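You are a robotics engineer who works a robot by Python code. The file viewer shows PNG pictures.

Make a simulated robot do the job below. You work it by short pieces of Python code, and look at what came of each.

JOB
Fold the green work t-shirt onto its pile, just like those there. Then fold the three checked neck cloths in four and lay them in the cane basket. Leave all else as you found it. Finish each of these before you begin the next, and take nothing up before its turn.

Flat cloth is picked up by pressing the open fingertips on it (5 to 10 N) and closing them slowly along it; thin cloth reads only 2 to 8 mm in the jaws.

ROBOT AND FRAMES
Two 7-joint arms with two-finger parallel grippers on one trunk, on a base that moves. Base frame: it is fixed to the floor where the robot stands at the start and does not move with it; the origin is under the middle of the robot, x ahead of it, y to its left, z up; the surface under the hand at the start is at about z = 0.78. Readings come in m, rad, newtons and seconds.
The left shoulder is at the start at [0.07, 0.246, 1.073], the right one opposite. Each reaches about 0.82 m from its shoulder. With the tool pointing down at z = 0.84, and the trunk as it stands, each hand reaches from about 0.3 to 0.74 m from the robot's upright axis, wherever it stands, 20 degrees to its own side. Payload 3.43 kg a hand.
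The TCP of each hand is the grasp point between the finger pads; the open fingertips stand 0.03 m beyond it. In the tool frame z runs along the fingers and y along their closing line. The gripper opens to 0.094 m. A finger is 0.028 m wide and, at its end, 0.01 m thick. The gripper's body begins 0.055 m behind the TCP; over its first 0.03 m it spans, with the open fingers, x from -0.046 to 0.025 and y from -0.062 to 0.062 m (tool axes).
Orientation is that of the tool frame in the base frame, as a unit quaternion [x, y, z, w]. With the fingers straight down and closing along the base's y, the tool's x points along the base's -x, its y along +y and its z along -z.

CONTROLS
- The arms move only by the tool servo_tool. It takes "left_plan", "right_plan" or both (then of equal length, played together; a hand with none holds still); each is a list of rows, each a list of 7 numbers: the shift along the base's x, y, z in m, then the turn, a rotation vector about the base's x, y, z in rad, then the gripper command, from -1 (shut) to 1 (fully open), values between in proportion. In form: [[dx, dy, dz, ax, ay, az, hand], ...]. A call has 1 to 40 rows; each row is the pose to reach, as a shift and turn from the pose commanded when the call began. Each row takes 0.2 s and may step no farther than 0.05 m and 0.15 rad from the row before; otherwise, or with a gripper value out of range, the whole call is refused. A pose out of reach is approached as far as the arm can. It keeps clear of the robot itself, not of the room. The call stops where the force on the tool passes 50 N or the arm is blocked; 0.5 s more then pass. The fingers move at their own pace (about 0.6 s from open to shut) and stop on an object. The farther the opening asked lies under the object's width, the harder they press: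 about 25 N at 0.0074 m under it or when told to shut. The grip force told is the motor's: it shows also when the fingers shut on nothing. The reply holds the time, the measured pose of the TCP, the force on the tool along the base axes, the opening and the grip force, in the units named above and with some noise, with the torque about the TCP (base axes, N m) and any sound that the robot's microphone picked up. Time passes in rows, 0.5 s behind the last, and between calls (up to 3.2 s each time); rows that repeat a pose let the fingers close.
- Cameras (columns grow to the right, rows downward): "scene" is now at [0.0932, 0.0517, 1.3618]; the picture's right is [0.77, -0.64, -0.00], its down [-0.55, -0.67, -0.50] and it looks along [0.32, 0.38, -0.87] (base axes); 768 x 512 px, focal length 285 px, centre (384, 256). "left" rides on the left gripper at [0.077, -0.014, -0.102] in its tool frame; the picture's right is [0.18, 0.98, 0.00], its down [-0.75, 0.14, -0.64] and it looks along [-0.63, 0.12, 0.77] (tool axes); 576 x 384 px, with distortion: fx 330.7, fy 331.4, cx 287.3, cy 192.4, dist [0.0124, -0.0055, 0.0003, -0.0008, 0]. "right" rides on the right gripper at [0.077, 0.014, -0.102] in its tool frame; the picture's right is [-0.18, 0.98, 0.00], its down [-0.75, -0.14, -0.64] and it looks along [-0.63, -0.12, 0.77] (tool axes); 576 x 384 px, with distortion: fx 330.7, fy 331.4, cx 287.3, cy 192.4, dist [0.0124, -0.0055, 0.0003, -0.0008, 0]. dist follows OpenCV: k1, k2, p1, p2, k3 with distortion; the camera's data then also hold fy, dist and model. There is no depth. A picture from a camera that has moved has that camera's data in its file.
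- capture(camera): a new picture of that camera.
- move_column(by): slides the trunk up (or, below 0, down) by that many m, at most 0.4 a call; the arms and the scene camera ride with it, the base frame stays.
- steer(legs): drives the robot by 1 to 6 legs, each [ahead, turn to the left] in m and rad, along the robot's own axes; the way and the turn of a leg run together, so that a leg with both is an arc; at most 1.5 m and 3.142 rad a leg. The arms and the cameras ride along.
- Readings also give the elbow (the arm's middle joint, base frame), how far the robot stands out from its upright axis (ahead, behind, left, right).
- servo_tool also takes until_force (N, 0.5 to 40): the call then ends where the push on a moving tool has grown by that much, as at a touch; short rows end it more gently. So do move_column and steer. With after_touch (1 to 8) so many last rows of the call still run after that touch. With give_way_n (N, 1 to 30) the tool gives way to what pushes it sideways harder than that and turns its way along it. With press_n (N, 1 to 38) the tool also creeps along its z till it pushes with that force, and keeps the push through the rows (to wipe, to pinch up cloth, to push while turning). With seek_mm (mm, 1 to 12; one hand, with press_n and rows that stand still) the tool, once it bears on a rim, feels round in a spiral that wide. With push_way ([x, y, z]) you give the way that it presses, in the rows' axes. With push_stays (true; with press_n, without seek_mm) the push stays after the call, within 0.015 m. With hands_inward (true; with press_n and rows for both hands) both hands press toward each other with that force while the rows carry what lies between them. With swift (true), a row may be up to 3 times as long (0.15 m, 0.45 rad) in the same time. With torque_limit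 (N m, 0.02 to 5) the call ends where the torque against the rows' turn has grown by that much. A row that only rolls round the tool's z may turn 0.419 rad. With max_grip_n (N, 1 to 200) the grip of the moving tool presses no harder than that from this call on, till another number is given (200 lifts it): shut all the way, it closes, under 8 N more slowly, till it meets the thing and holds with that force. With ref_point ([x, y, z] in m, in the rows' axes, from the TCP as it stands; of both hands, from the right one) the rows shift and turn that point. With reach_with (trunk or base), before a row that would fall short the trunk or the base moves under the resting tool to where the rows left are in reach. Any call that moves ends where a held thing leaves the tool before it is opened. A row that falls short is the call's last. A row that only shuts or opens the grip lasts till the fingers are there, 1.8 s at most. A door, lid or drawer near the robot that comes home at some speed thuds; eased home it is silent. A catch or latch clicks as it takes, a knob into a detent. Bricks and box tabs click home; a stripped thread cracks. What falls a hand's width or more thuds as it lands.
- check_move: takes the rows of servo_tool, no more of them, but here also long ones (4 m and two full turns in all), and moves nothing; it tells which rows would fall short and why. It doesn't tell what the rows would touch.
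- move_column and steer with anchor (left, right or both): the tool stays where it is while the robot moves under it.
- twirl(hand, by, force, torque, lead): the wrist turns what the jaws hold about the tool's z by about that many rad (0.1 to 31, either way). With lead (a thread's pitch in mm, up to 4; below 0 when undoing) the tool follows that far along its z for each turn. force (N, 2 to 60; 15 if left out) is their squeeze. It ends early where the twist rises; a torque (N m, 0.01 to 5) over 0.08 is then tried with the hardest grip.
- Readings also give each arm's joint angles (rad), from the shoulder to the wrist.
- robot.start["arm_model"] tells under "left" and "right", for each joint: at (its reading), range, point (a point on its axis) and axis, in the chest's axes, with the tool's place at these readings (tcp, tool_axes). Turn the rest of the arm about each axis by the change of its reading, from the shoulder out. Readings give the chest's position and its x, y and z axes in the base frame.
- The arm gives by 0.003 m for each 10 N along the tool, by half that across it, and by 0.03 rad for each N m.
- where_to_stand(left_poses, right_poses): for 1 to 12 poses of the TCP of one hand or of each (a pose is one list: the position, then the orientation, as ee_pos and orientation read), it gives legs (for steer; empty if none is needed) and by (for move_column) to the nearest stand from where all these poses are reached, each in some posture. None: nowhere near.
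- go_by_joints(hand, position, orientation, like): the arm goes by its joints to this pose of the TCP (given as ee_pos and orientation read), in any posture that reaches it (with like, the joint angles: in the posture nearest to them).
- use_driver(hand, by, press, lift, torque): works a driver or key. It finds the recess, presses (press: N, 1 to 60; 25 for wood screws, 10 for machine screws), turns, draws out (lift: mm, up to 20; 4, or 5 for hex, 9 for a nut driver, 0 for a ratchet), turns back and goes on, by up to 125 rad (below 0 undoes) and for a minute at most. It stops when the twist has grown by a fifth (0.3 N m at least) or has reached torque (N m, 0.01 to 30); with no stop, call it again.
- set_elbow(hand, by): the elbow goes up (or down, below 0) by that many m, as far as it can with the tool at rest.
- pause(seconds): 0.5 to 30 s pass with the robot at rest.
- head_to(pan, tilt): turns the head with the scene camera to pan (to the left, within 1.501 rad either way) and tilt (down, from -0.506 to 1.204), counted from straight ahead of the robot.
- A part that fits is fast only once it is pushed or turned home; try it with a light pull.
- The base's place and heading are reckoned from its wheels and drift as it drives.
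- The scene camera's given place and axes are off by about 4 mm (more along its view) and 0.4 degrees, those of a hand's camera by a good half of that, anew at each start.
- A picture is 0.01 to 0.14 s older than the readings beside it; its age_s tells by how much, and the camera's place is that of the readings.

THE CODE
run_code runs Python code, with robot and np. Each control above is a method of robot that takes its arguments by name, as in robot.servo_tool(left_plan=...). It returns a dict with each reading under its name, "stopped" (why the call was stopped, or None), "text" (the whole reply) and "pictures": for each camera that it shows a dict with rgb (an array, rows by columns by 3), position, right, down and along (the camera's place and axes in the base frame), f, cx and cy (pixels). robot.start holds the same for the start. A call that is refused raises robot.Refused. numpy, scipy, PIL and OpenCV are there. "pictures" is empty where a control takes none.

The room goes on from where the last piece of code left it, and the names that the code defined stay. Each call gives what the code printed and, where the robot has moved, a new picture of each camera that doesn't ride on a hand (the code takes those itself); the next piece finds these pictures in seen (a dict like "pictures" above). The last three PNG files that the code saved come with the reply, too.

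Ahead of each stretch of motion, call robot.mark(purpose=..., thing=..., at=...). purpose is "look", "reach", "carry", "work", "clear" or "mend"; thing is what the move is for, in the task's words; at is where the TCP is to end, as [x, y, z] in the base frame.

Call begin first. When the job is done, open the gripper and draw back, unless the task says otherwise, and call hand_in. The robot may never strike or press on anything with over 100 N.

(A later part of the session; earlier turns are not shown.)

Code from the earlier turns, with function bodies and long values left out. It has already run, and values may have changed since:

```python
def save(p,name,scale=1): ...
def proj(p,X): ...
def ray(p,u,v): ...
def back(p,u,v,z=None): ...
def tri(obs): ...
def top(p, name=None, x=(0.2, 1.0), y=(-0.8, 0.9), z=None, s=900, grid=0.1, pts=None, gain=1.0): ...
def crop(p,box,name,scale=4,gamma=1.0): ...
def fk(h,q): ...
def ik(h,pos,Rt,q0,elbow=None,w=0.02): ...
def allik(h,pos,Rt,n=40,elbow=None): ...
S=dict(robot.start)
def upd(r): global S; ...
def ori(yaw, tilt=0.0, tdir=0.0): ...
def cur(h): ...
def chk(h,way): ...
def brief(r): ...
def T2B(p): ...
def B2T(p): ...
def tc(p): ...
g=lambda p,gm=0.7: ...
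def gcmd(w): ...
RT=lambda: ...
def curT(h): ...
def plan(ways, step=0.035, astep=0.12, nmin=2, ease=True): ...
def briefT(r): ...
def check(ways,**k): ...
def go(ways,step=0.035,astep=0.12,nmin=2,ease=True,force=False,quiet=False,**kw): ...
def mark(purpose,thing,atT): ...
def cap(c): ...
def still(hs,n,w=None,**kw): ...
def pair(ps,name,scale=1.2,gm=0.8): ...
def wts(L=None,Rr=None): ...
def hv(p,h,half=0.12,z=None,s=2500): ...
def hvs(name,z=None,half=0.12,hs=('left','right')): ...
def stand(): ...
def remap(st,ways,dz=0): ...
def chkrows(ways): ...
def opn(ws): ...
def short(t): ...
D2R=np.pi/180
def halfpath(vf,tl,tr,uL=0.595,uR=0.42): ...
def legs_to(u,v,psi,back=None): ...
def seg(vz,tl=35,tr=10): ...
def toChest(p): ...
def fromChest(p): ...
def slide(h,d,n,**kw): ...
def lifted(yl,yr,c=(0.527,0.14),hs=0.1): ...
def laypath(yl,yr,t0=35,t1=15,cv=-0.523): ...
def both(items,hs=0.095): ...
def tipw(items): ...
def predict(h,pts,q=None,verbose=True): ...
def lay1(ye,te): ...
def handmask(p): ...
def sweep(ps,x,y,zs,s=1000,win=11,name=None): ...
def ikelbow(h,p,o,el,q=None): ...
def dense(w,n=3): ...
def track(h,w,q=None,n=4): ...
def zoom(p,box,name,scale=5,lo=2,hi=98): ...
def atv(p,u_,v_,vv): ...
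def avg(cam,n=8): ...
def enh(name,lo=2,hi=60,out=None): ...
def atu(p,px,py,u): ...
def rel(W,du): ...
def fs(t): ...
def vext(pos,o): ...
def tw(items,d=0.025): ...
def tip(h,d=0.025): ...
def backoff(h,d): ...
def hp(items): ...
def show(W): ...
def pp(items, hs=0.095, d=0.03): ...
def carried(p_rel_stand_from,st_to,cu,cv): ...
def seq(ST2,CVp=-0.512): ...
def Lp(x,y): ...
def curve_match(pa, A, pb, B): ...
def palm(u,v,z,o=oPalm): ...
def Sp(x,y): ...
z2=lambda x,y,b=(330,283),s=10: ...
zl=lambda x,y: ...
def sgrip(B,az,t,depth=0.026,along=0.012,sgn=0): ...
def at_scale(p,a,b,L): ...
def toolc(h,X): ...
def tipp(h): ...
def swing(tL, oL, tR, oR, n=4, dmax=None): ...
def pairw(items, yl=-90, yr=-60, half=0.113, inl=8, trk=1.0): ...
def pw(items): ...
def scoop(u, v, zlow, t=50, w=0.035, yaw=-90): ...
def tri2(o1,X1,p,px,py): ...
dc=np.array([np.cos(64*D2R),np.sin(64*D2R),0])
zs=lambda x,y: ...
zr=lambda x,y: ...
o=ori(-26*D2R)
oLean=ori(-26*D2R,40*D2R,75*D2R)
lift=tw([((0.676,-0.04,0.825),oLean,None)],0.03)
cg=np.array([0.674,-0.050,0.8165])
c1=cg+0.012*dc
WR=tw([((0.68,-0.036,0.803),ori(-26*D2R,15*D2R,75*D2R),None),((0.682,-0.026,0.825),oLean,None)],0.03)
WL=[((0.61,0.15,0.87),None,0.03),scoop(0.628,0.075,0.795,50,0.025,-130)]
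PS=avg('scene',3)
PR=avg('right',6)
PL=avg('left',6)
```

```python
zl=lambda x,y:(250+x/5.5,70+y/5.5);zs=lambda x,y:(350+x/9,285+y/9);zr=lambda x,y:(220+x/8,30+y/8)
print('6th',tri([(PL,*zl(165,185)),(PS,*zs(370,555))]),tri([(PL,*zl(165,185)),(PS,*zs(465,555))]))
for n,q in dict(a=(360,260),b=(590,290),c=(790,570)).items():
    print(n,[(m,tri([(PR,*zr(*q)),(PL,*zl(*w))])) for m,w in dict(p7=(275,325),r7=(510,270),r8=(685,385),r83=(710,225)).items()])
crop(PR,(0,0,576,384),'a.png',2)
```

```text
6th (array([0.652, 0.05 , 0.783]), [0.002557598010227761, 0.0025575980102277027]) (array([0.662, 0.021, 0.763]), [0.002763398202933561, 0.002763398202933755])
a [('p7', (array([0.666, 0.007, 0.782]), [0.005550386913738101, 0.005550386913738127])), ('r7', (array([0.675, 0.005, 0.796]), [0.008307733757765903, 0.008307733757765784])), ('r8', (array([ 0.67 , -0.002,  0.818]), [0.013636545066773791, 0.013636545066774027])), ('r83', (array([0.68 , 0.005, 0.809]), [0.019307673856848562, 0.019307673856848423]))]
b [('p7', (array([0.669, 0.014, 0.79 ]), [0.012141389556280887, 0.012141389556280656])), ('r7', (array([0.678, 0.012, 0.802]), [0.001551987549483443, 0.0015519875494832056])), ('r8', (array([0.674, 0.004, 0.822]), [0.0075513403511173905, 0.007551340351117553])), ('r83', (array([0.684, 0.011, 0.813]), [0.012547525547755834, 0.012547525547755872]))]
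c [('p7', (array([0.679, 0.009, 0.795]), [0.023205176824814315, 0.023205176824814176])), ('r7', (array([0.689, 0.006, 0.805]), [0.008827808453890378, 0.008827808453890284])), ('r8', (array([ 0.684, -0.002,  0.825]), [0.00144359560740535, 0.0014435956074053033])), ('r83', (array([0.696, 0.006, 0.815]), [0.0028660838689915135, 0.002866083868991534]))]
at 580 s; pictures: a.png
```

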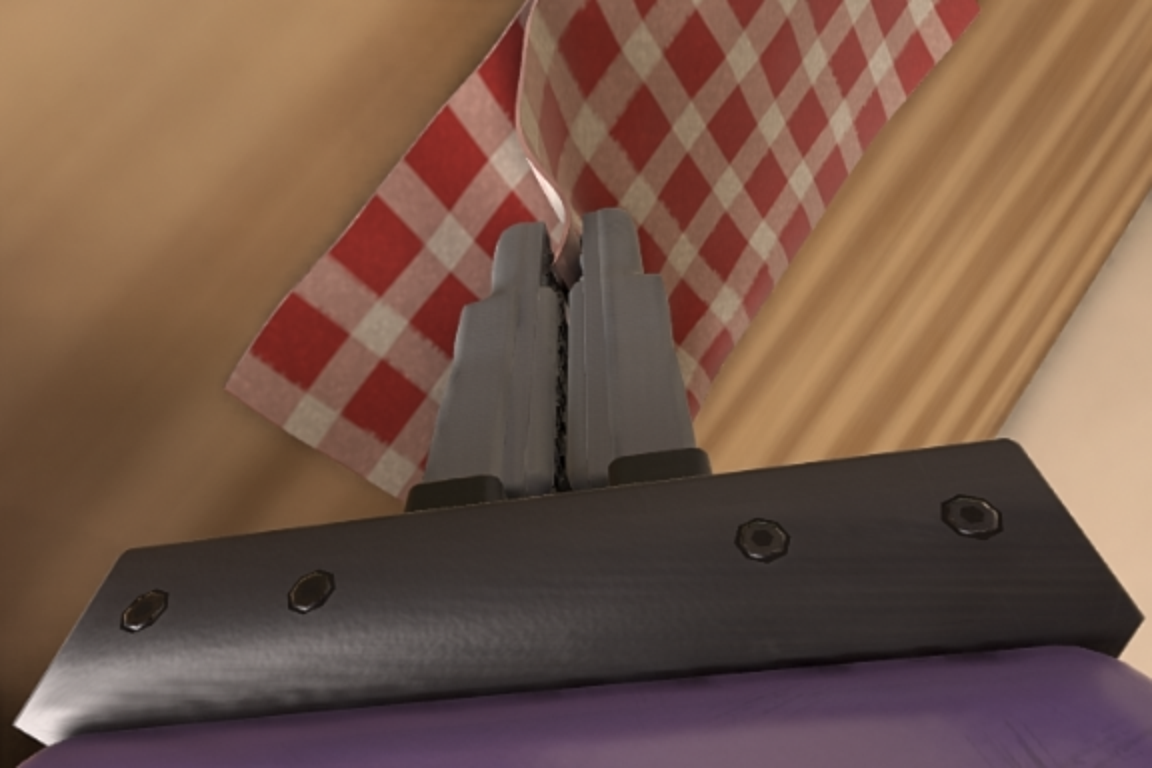

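```python
WR=tw([((0.703,-0.026,0.845),oLean,0.003)],0.03)
WL=[scoop(0.642,0.058,0.787,50,0.04,-115)]
print(check({'right':WR,'left':WL}))
go({'right':WR,'left':WL},step=0.012,astep=0.06)
PL=avg('left',3);PR=avg('right',3);PS=avg('scene',3)
pair([PL,PR],'a.png',1.6,1.0);zoom(PS,(350,285,470,375),'b.png',9,0.5,99.9)
```

```text
5 rows: every row is in reach
t 581.7 stopped None
  left [0.6325, 0.0622, 0.8287] yaw -115 z [0.69, -0.33, -0.64] F [0.4, -4.3, 0.2] w 0.0392 gf 0.1 q [1.63, -0.18, 0.36, 2.07, -0.38, 1.52, -2.44] el [0.64, 0.21, 1.24]
  right [0.6979, -0.0447, 0.8675] yaw -23 z [0.17, 0.62, -0.77] F [-1.2, 1.2, -0.5] w 0.0037 gf 0.9 q [0.98, 0.88, 1.5, 1.91, 1.09, 0.64, -1.89] el [0.51, -0.43, 1.14]
  base [0.277, 0.027] -0.021 chestz 1.2587 out [0.46, 0.27, 0.31, 0.52]
  > left joints allow a turn about the tool's z of: [0.698, -6.283]
  > right joints allow a turn about the tool's z of: [5.411, -4.538]
at 582 s; pictures: scene, a.png, b.png
```

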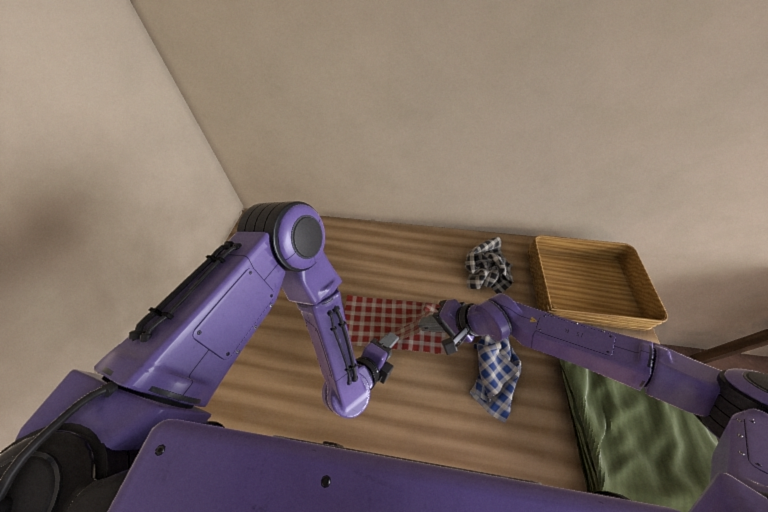

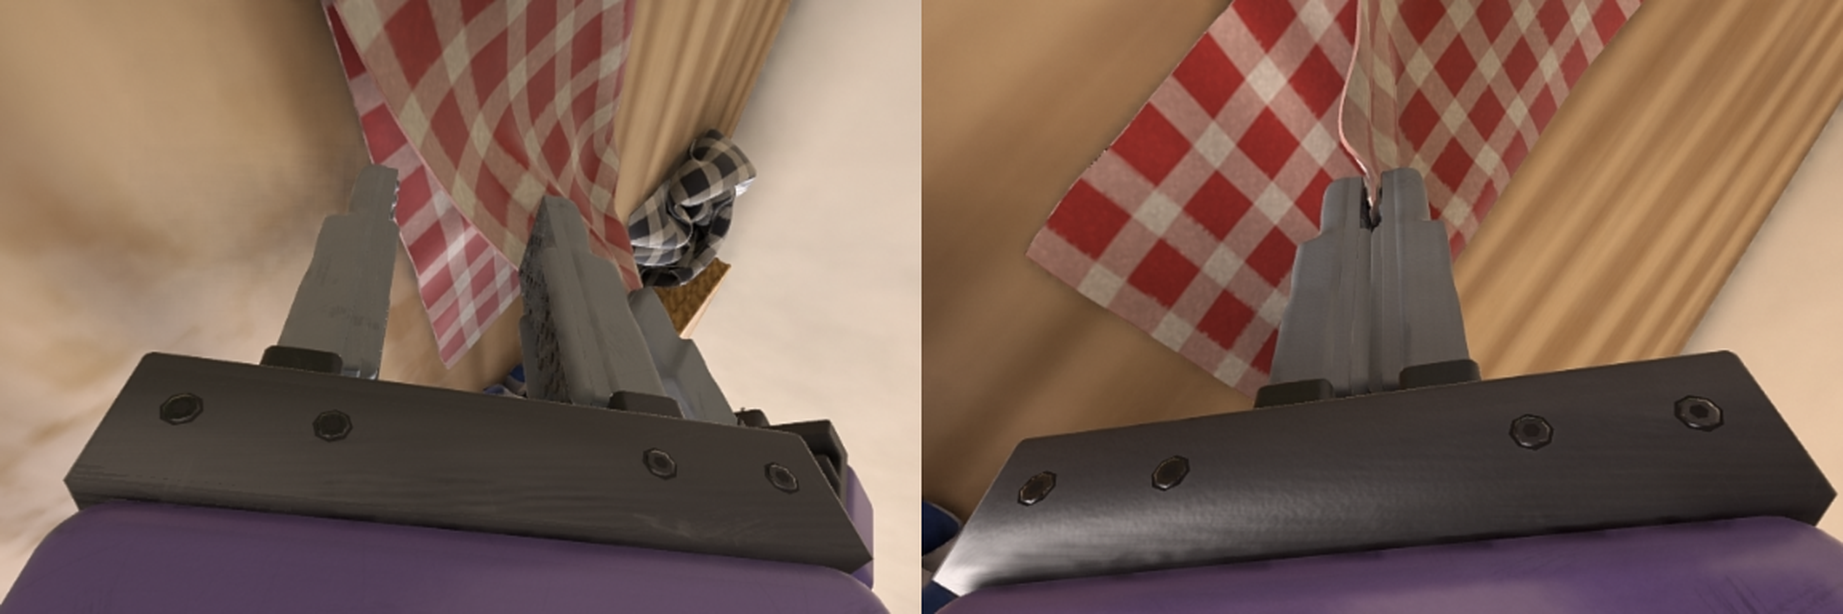

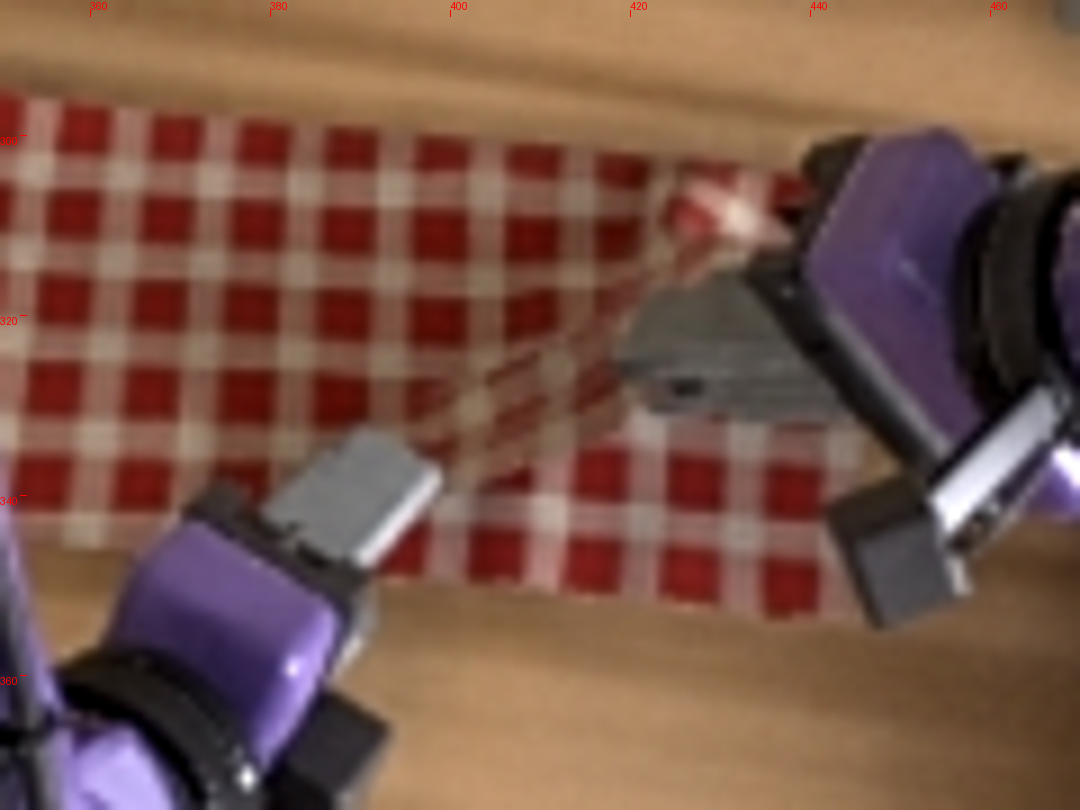

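```python
PR=avg('right',6);PL=avg('left',6)
zoom(PR,(220,0,350,160),'a.png',7,0.5,99.8);zoom(PL,(190,0,450,240),'b.png',4.4,0.5,99.5)
zs=lambda x,y:(350+x/9,285+y/9)
curve_match(PS,[zs(450,500),zs(490,478),zs(540,455),zs(590,428),zs(615,400)],PL,[(x/1.6,y/1.6) for x,y in[(335,10),(365,65),(400,130),(440,185),(480,235),(520,275),(580,320)]])
```

```text
(400.0, 340.55555555555554) [0.674 0.028 0.776] 0.0024
(404.44444444444446, 338.1111111111111) [0.683 0.016 0.767] 0.0006
(410.0, 335.55555555555554) [0.678 0.002 0.806] 0.0
(415.55555555555554, 332.55555555555554) [ 0.751 -0.022  0.643] 0.0001
(418.3333333333333, 329.44444444444446) [ 0.797 -0.037  0.557] 0.0
at 582 s; pictures: a.png, b.png
```

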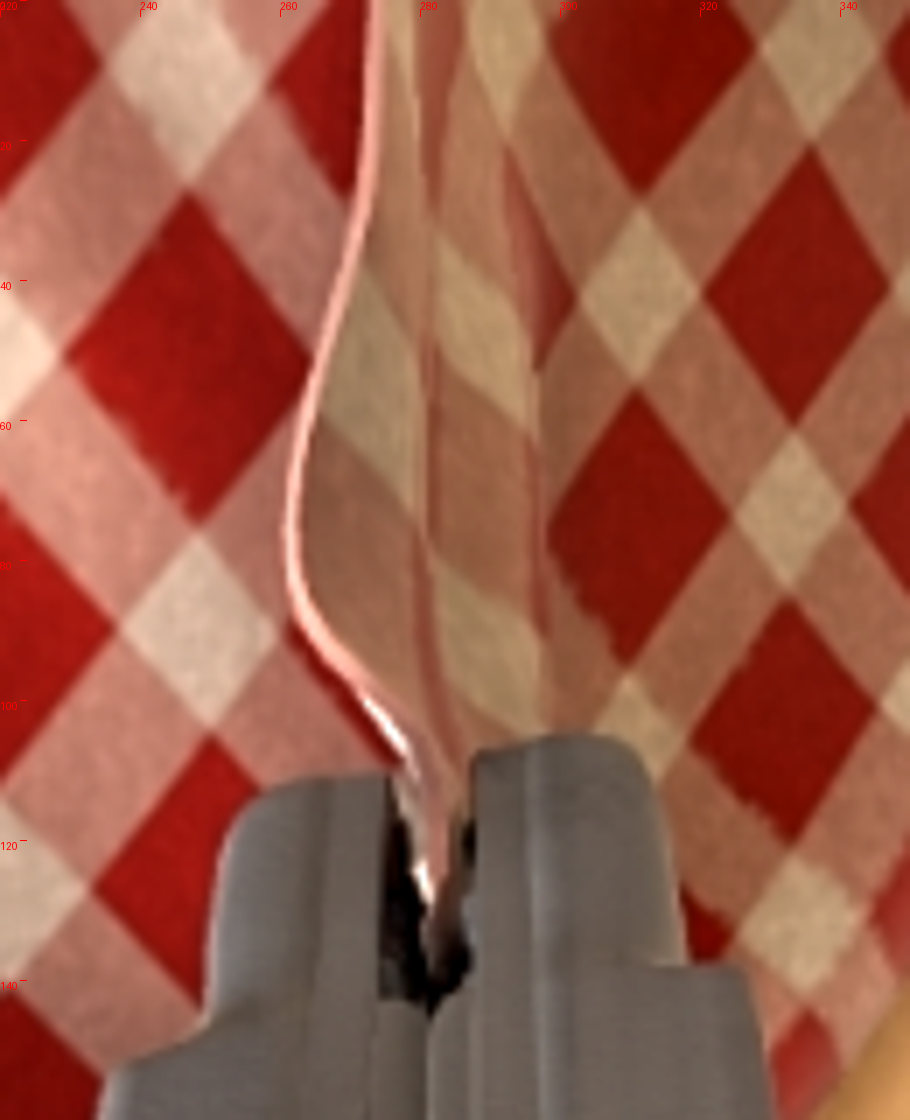

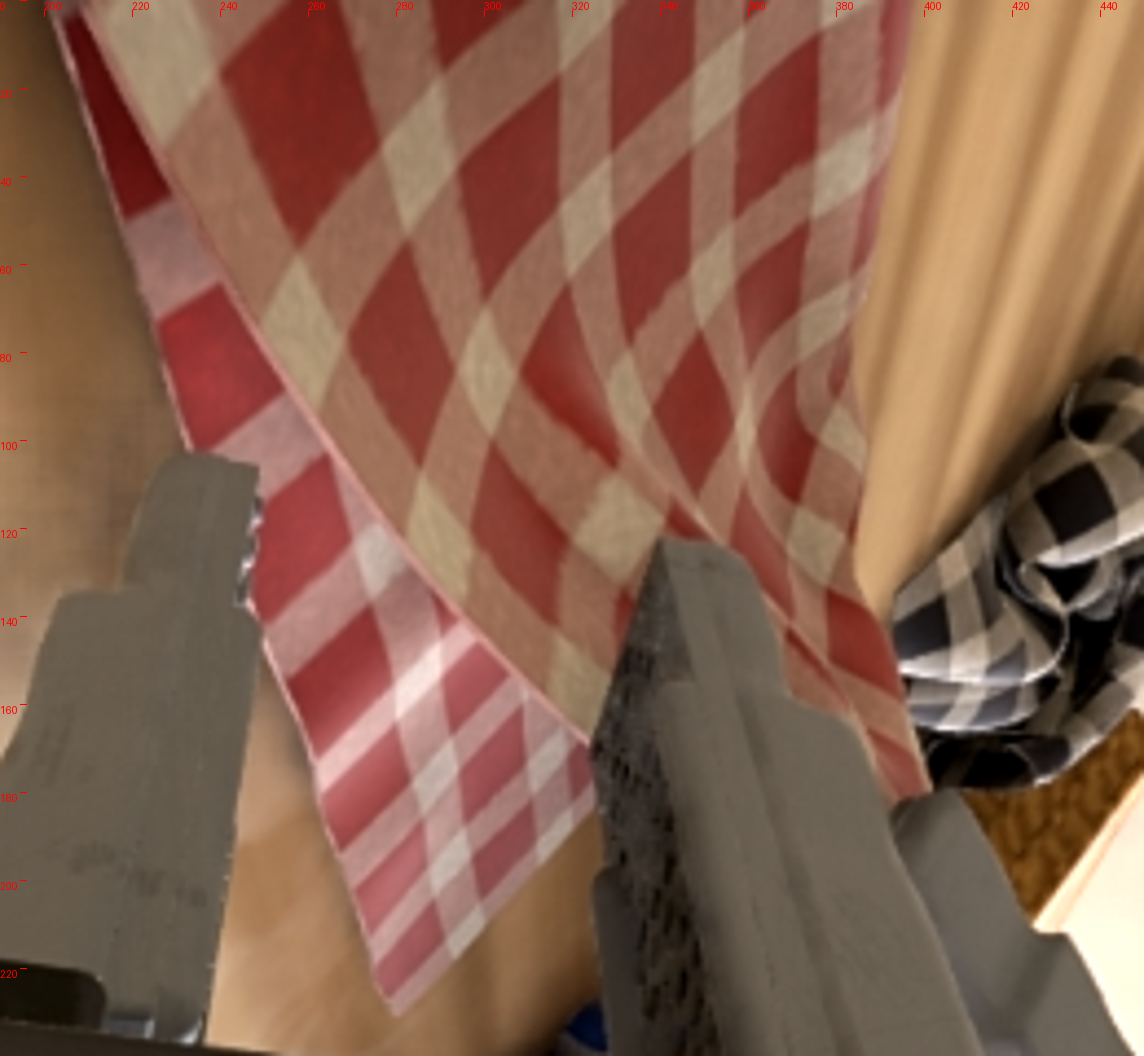

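```python
zl=lambda x,y:(190+x/4.4,y/4.4)
def atv(p,px,py,v):
    d=ray(p,px,py);o=np.asarray(p['position']);return o+d*(v-o[1])/d[1]
for n,q,v in(('3',(155,60),0.117),('4',(303,330),0.09),('5',(437,535),0.064),('6',(575,680),0.038)):
    print(n,[atv(PL,*zl(*q),v+dv).round(3).tolist() for dv in(-0.004,0,0.004)])
zr=lambda x,y:(220+x/7,y/7)
for q in((395,20),(370,380)):
  for w in ((437,535),(575,680),(617,530)):print(q,w,tri([(PR,*zr(*q)),(PL,*zl(*w))]))
print(back(PL,*zl(397,1012),0.784))
```

```text
3 [[0.644, 0.113, 0.799], [0.64, 0.117, 0.805], [0.636, 0.121, 0.811]]
4 [[0.651, 0.086, 0.801], [0.648, 0.09, 0.805], [0.645, 0.094, 0.809]]
5 [[0.657, 0.06, 0.808], [0.654, 0.064, 0.811], [0.652, 0.068, 0.813]]
6 [[0.666, 0.034, 0.818], [0.664, 0.038, 0.82], [0.661, 0.042, 0.822]]
(395, 20) (437, 535) (array([0.676, 0.037, 0.793]), [0.003747644415734279, 0.0037476444157341633])
(395, 20) (575, 680) (array([0.671, 0.026, 0.814]), [0.00047476332509499856, 0.00047476332509462153])
(395, 20) (617, 530) (array([0.681, 0.035, 0.806]), [0.006000805675905086, 0.00600080567590518])
(370, 380) (437, 535) (array([0.692, 0.02 , 0.784]), [0.008929685007133134, 0.008929685007133299])
(370, 380) (575, 680) (array([0.685, 0.009, 0.808]), [0.004610540309809291, 0.00461054030980929])
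(370, 380) (617, 530) (array([0.697, 0.018, 0.798]), [0.0023740645351820553, 0.00237406453518207])
[ 0.652 -0.081  0.784]
at 582 s; pictures: none, as the robot has not moved
```

```python
WL=[scoop(0.67,0.045,0.786,50,0.04,-115),scoop(0.70,0.034,0.786,50,0.036,-115)]
print(check({'left':WL}))
mark('mend','red checked neck cloth',WL[-1][0])
go({'left':WL},step=0.012,quiet=True)
P1=cap('left')
WR=tw([((0.686,-0.036,0.83),oLean,0.003),((0.686,-0.037,0.829),oLean,0.022),((0.677,-0.07,0.865),oLean,0.024),((0.67,-0.2,0.97),ori(-15*D2R,20*D2R,75*D2R),0.04)],0.03)
go({'right':WR},step=0.02)
PL=avg('left',3);PR=avg('right',3);PS=avg('scene',3)
pair([P1,PL],'a.png',1.6,1.0);zoom(PS,(350,285,470,375),'b.png',9,0.5,99.9);crop(PR,(0,0,576,384),'c.png',2)
```

```text
4 rows: every row is in reach
t 587.5 stopped None
  left [0.6898, 0.0391, 0.8272] yaw -115 z [0.69, -0.33, -0.64] F [0.4, -4.1, -0.4] w 0.0363 gf 0.0 q [1.65, -0.13, 0.41, 1.92, -0.28, 1.29, -2.44] el [0.64, 0.22, 1.25]
  right [0.6674, -0.2104, 0.9981] yaw -15 z [0.09, 0.33, -0.94] F [-0.8, 1.4, 0.1] w 0.0396 gf 0.1 q [1.35, 1.4, 1.53, 2.26, 1.2, 1.28, -2.44] el [0.41, -0.5, 1.23]
  base [0.277, 0.027] -0.021 chestz 1.2575 out [0.46, 0.27, 0.31, 0.59]
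  > right joints allow a turn about the tool's z of: [5.411, -0.524]
at 588 s; pictures: scene, a.png, b.png, c.png
```

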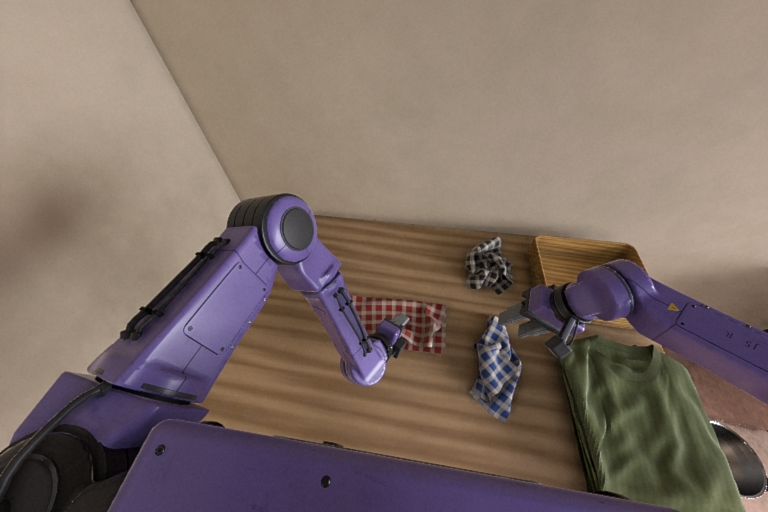

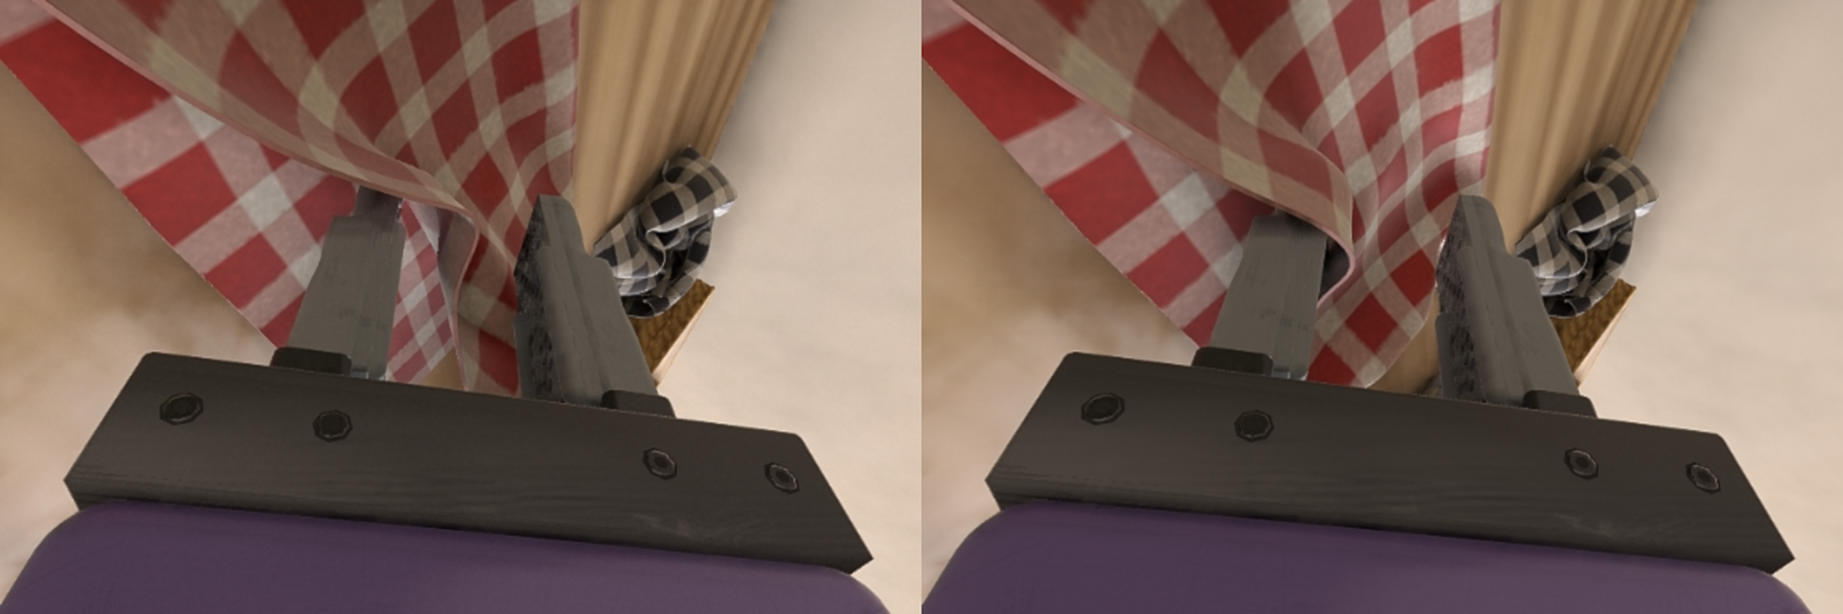

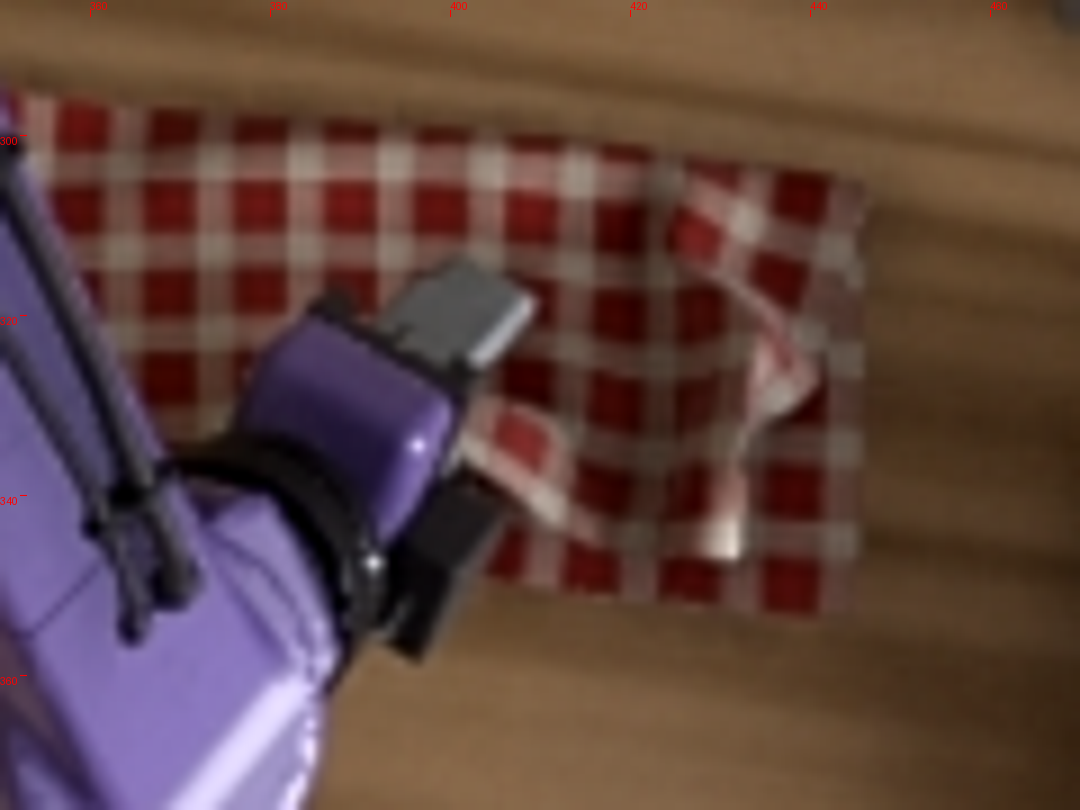

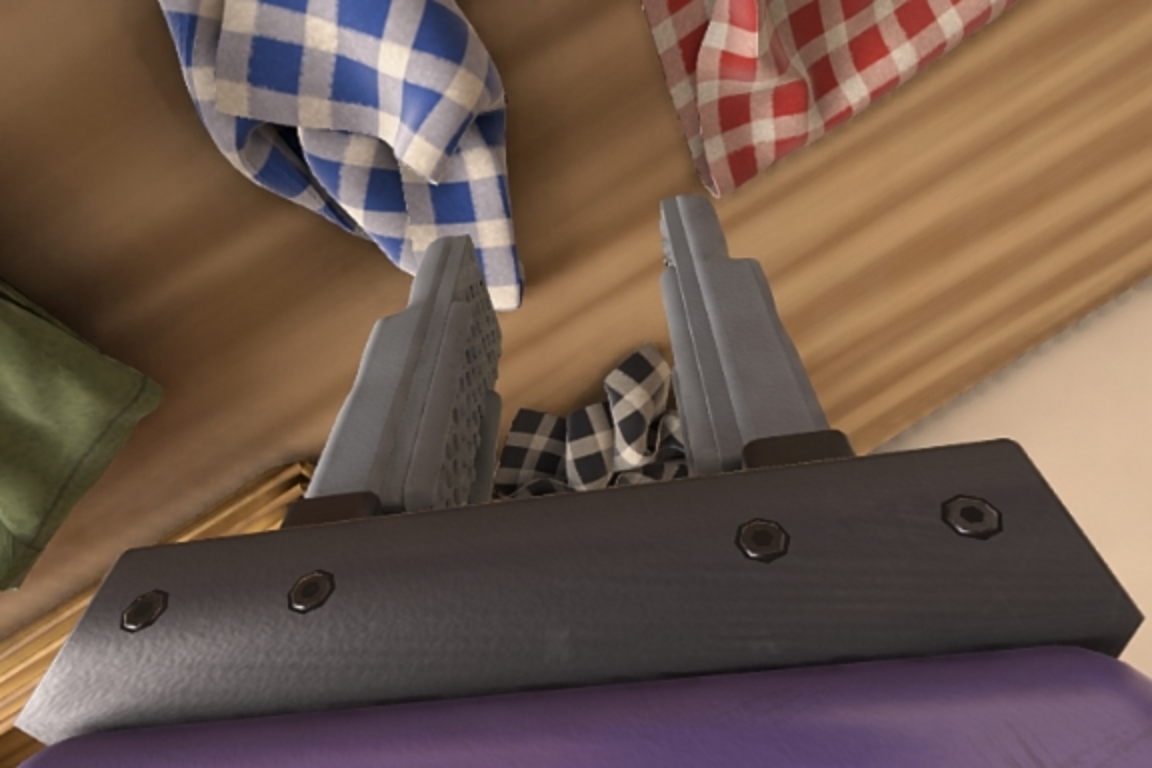

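```python
WL=[scoop(0.706,0.0,0.786,50,0.026,-115),scoop(0.708,-0.04,0.786,50,0.022,-115)]
print(check({'left':WL}))
go({'left':WL},step=0.01,quiet=True)
PL=avg('left',3);PR=avg('right',3);PS=avg('scene',3)
zoom(PL,(150,40,450,280),'a.png',3.8,0.5,99.5);zoom(PS,(350,285,470,375),'b.png',9,0.5,99.9);crop(PR,(280,0,576,150),'c.png',3.8)
```

```text
5 rows: every row is in reach
at 590 s; pictures: scene, a.png, b.png, c.png
```

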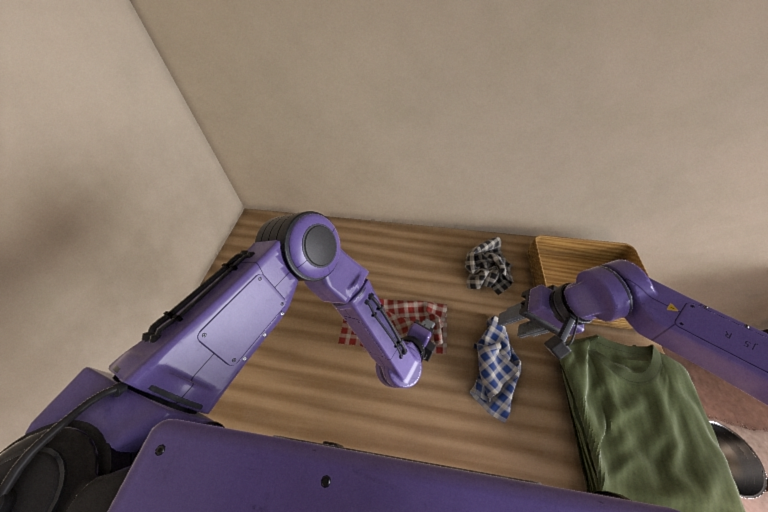

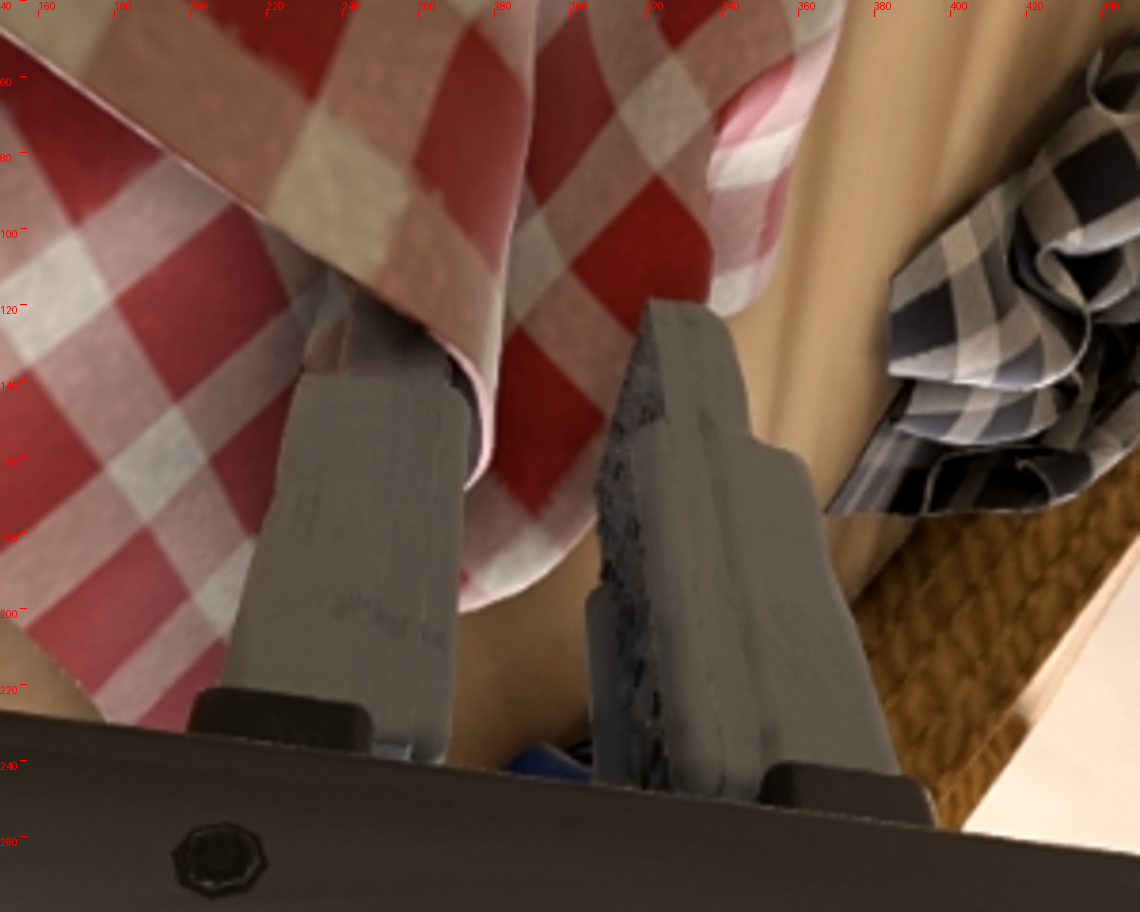

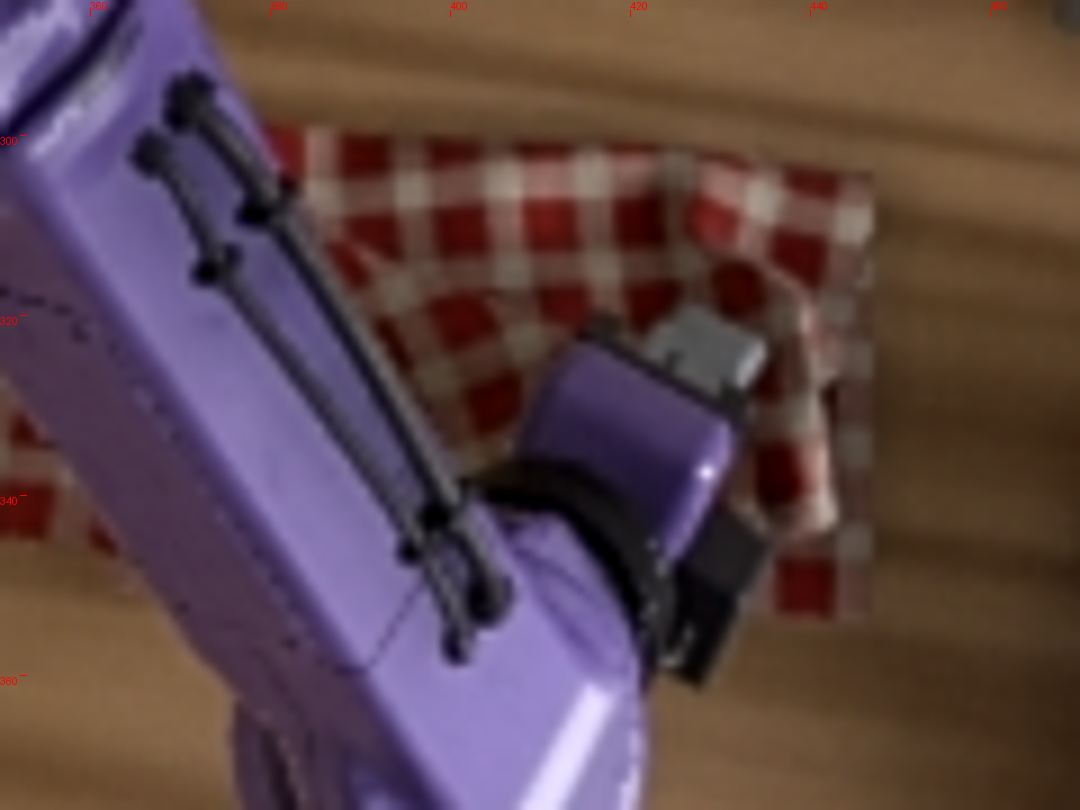

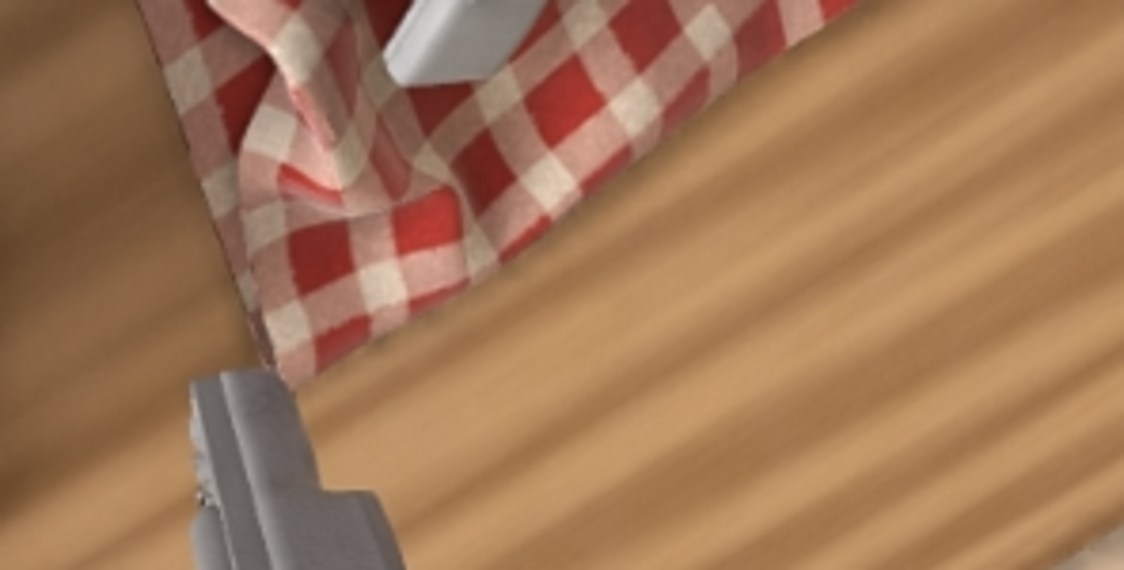

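```python
p0,o=curT('left');y=o.as_matrix()[:,1]
p1=p0+o.apply([0,0,0.004])+[0,0,0.001]
go({'left':[(p1,o,0.0),(p1,o,0.0)]},nmin=5,ease=False,quiet=True);print(S['left_grip_width'],S['left_grasp_force'])
WL=tw([((0.722,-0.025,0.835),ori(-108*D2R,38*D2R,-25*D2R),None),((0.755,-0.005,0.89),ori(-100*D2R,18*D2R,-30*D2R),None)],0.03)
print(check({'left':WL}))
go({'left':WL},step=0.015,astep=0.08)
PL=avg('left',3);PR=avg('right',3);PS=avg('scene',3)
crop(PL,(0,0,576,384),'a.png',2);zoom(PS,(330,265,470,375),'b.png',8,0.5,99.9);crop(PR,(280,0,576,200),'c.png',3.8)
```

```text
0.0019 12.5
8 rows: left hand would fall short: row 8 (row 8: joint 7 at its end (1 is at the shoulder); short by 0.008 m and 0.035 rad; the last pose is in reach with the trunk moved by -0.05 m; with reach_with the robot looks for a place from which the rows are in reach)
Traceback (most recent call last):
  File "code209", line 6, in <module>
    go({'left':WL},step=0.015,astep=0.08)
    ~~^^^^^^^^^^^^^^^^^^^^^^^^^^^^^^^^^^^
  File "code11", line 65, in go
    if 'every row is in reach' not in t: raise RuntimeError(t)
                                         ^^^^^^^^^^^^^^^^^^^^^
RuntimeError: 10 rows: left hand would fall short: row 10 (row 10: joint 7 at its end (1 is at the shoulder); short by 0.007 m and 0.035 rad; the last pose is in reach with the trunk moved by -0.05 m; with reach_with the robot looks for a place from which the rows are in reach)
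at 592 s; pictures: scene
```

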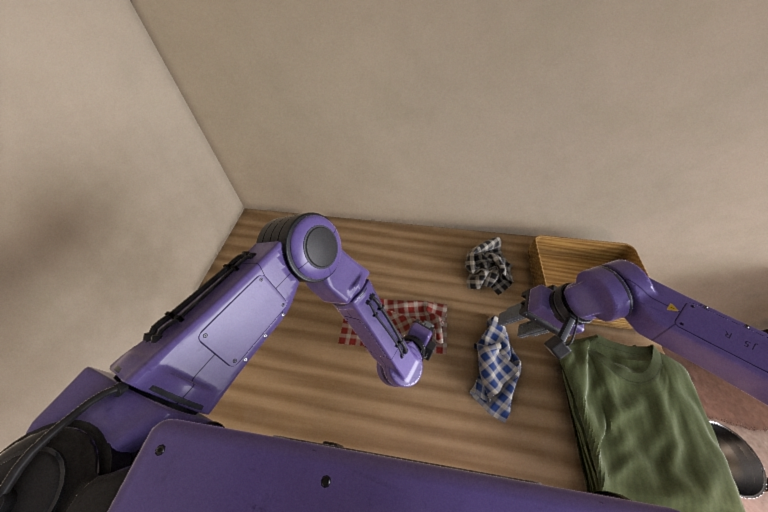

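```python
WL=tw([((0.722,-0.025,0.835),ori(-116*D2R,42*D2R,-28*D2R),None),((0.755,-0.005,0.89),ori(-118*D2R,30*D2R,-35*D2R),None)],0.03)
print(check({'left':WL}))
go({'left':WL},step=0.015,astep=0.08)
PL=avg('left',3);PR=avg('right',3);PS=avg('scene',3)
crop(PL,(0,0,576,384),'a.png',2);zoom(PS,(330,265,470,375),'b.png',8,0.5,99.9);crop(PR,(280,0,576,200),'c.png',3.8)
```

```text
6 rows: every row is in reach
t 594.2 stopped None
  left [0.7431, 0.0034, 0.9162] yaw -119 z [0.41, -0.29, -0.87] F [0.6, -1.9, -0.7] w 0.0019 gf 12.7 q [2.08, -0.13, 0.53, 1.88, 0.61, 0.43, -2.62] el [0.61, 0.21, 1.37]
  right [0.6674, -0.21, 0.9981] yaw -15 z [0.09, 0.33, -0.94] F [-0.7, 1.0, -0.2] w 0.0396 gf 0.1 q [1.35, 1.4, 1.53, 2.26, 1.2, 1.28, -2.44] el [0.41, -0.5, 1.23]
  base [0.277, 0.027] -0.021 chestz 1.2566 out [0.5, 0.27, 0.31, 0.59]
  > left joints allow a turn about the tool's z of: [0.873, -6.283]
at 594 s; pictures: scene, a.png, b.png, c.png
```

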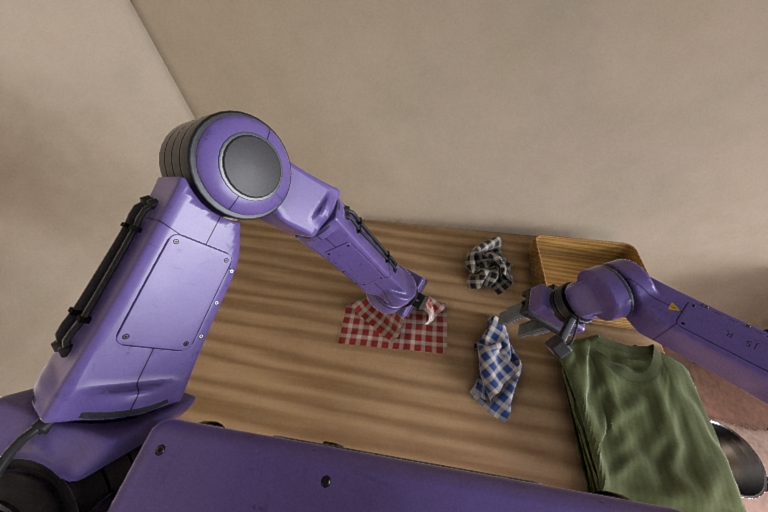

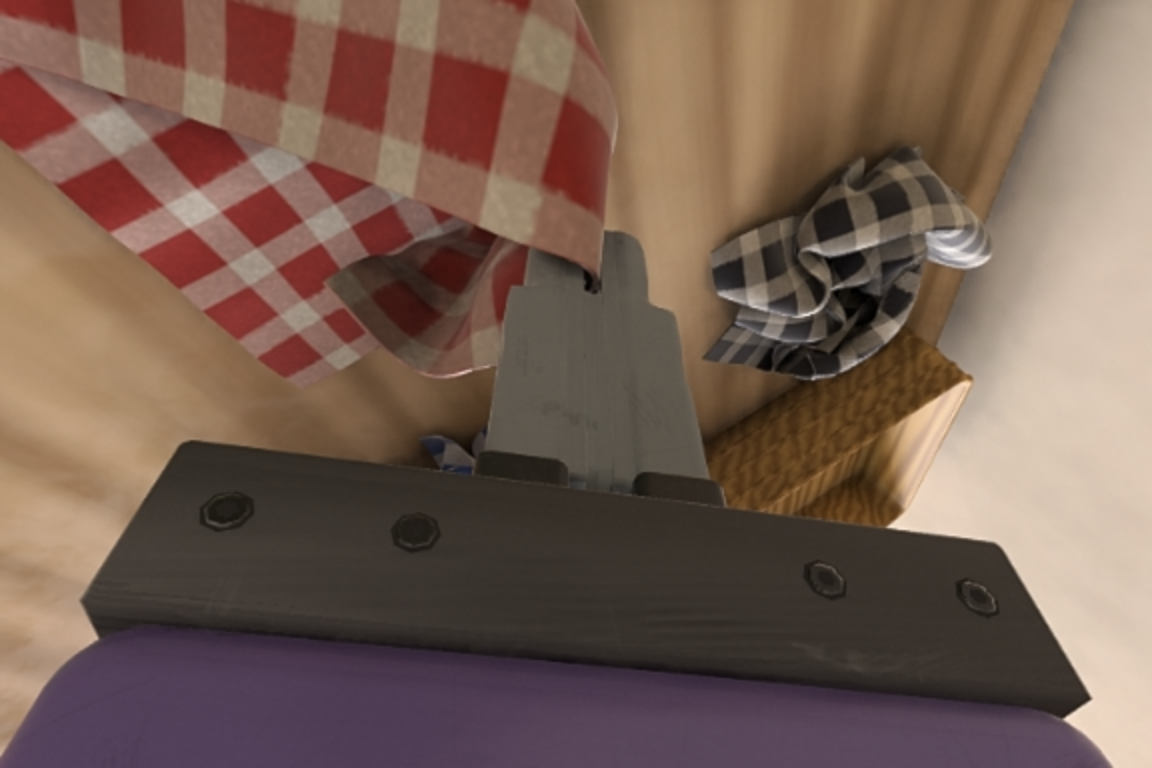

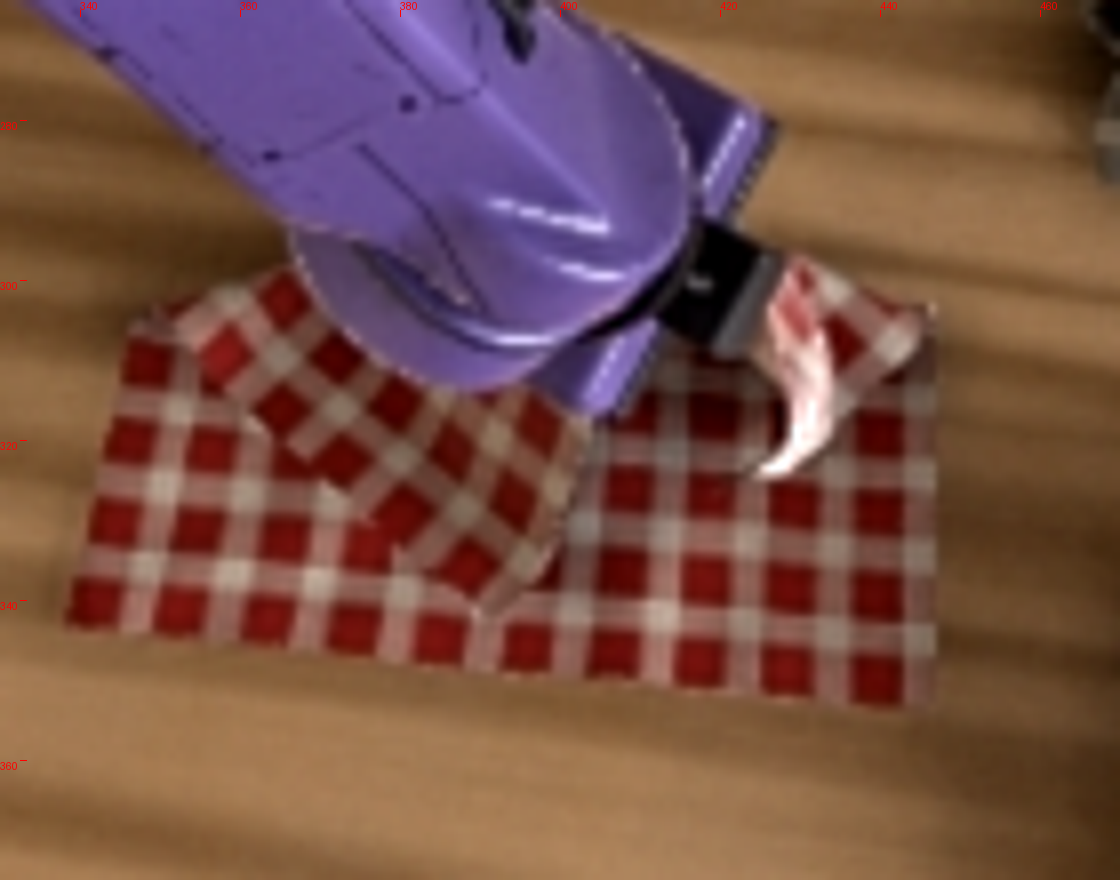

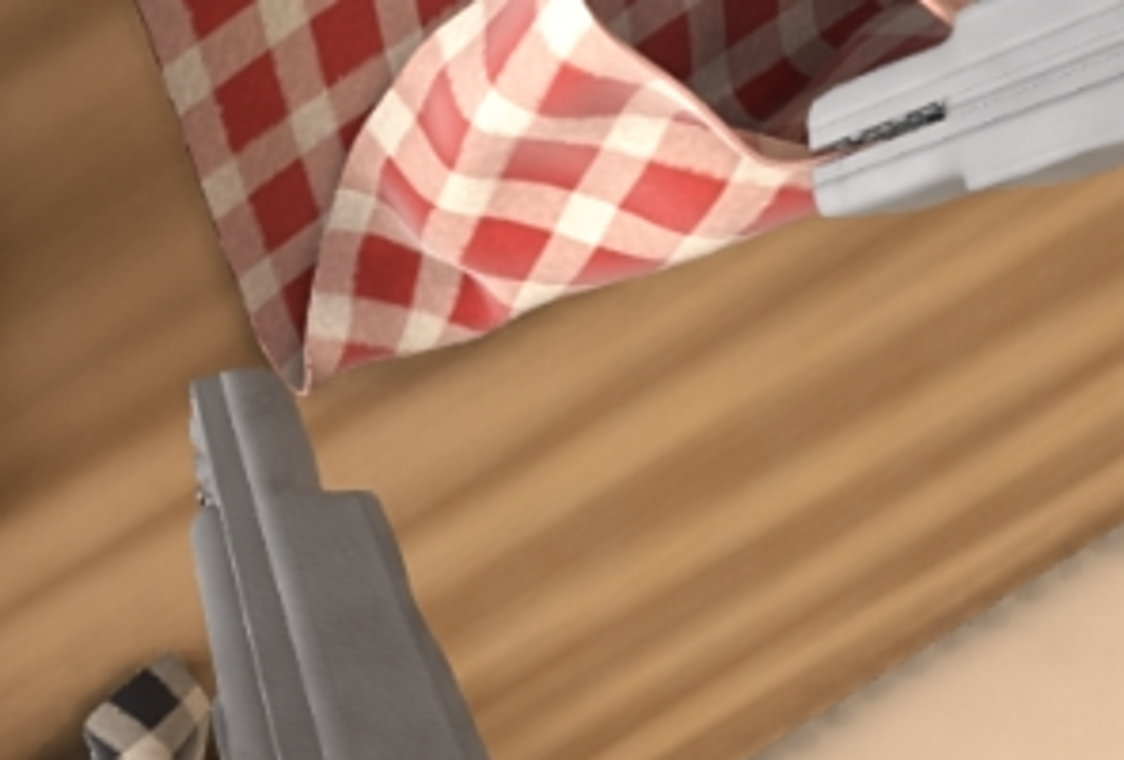

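```python
zs=lambda x,y:(330+x/8,265+y/8);zr=lambda x,y:(280+x/3.8,y/3.8)
print('A',tri([(PL,325/2,283/2),(PS,*zs(752,476))]))
print('AB9',tri([(PL,432/2,362/2),(PR,*zr(565,12))]))
print('AD2',tri([(PL,400/2,262/2),(PR,*zr(455,25))]))
print('in',tri([(PL,445/2,303/2),(PR,*zr(510,105))]))
zoom(PL,(140,90,280,210),'a.png',8,0.5,99.5);zoom(PS,(405,285,455,335),'b.png',18,0.5,99.9)
print(tipp('left'))
```

```text
A (array([ 0.702, -0.029,  0.822]), [0.0045891248766107805, 0.004589124876610678])
AB9 (array([ 0.712, -0.04 ,  0.856]), [0.0020911377517110977, 0.0020911377517107903])
AD2 (array([ 0.72 , -0.039,  0.813]), [0.0008875251530293081, 0.0008875251530292383])
in (array([ 0.729, -0.043,  0.837]), [0.0025653008522416505, 0.00256530085224172])
[ 0.755 -0.005  0.89 ]
at 594 s; pictures: a.png, b.png
```

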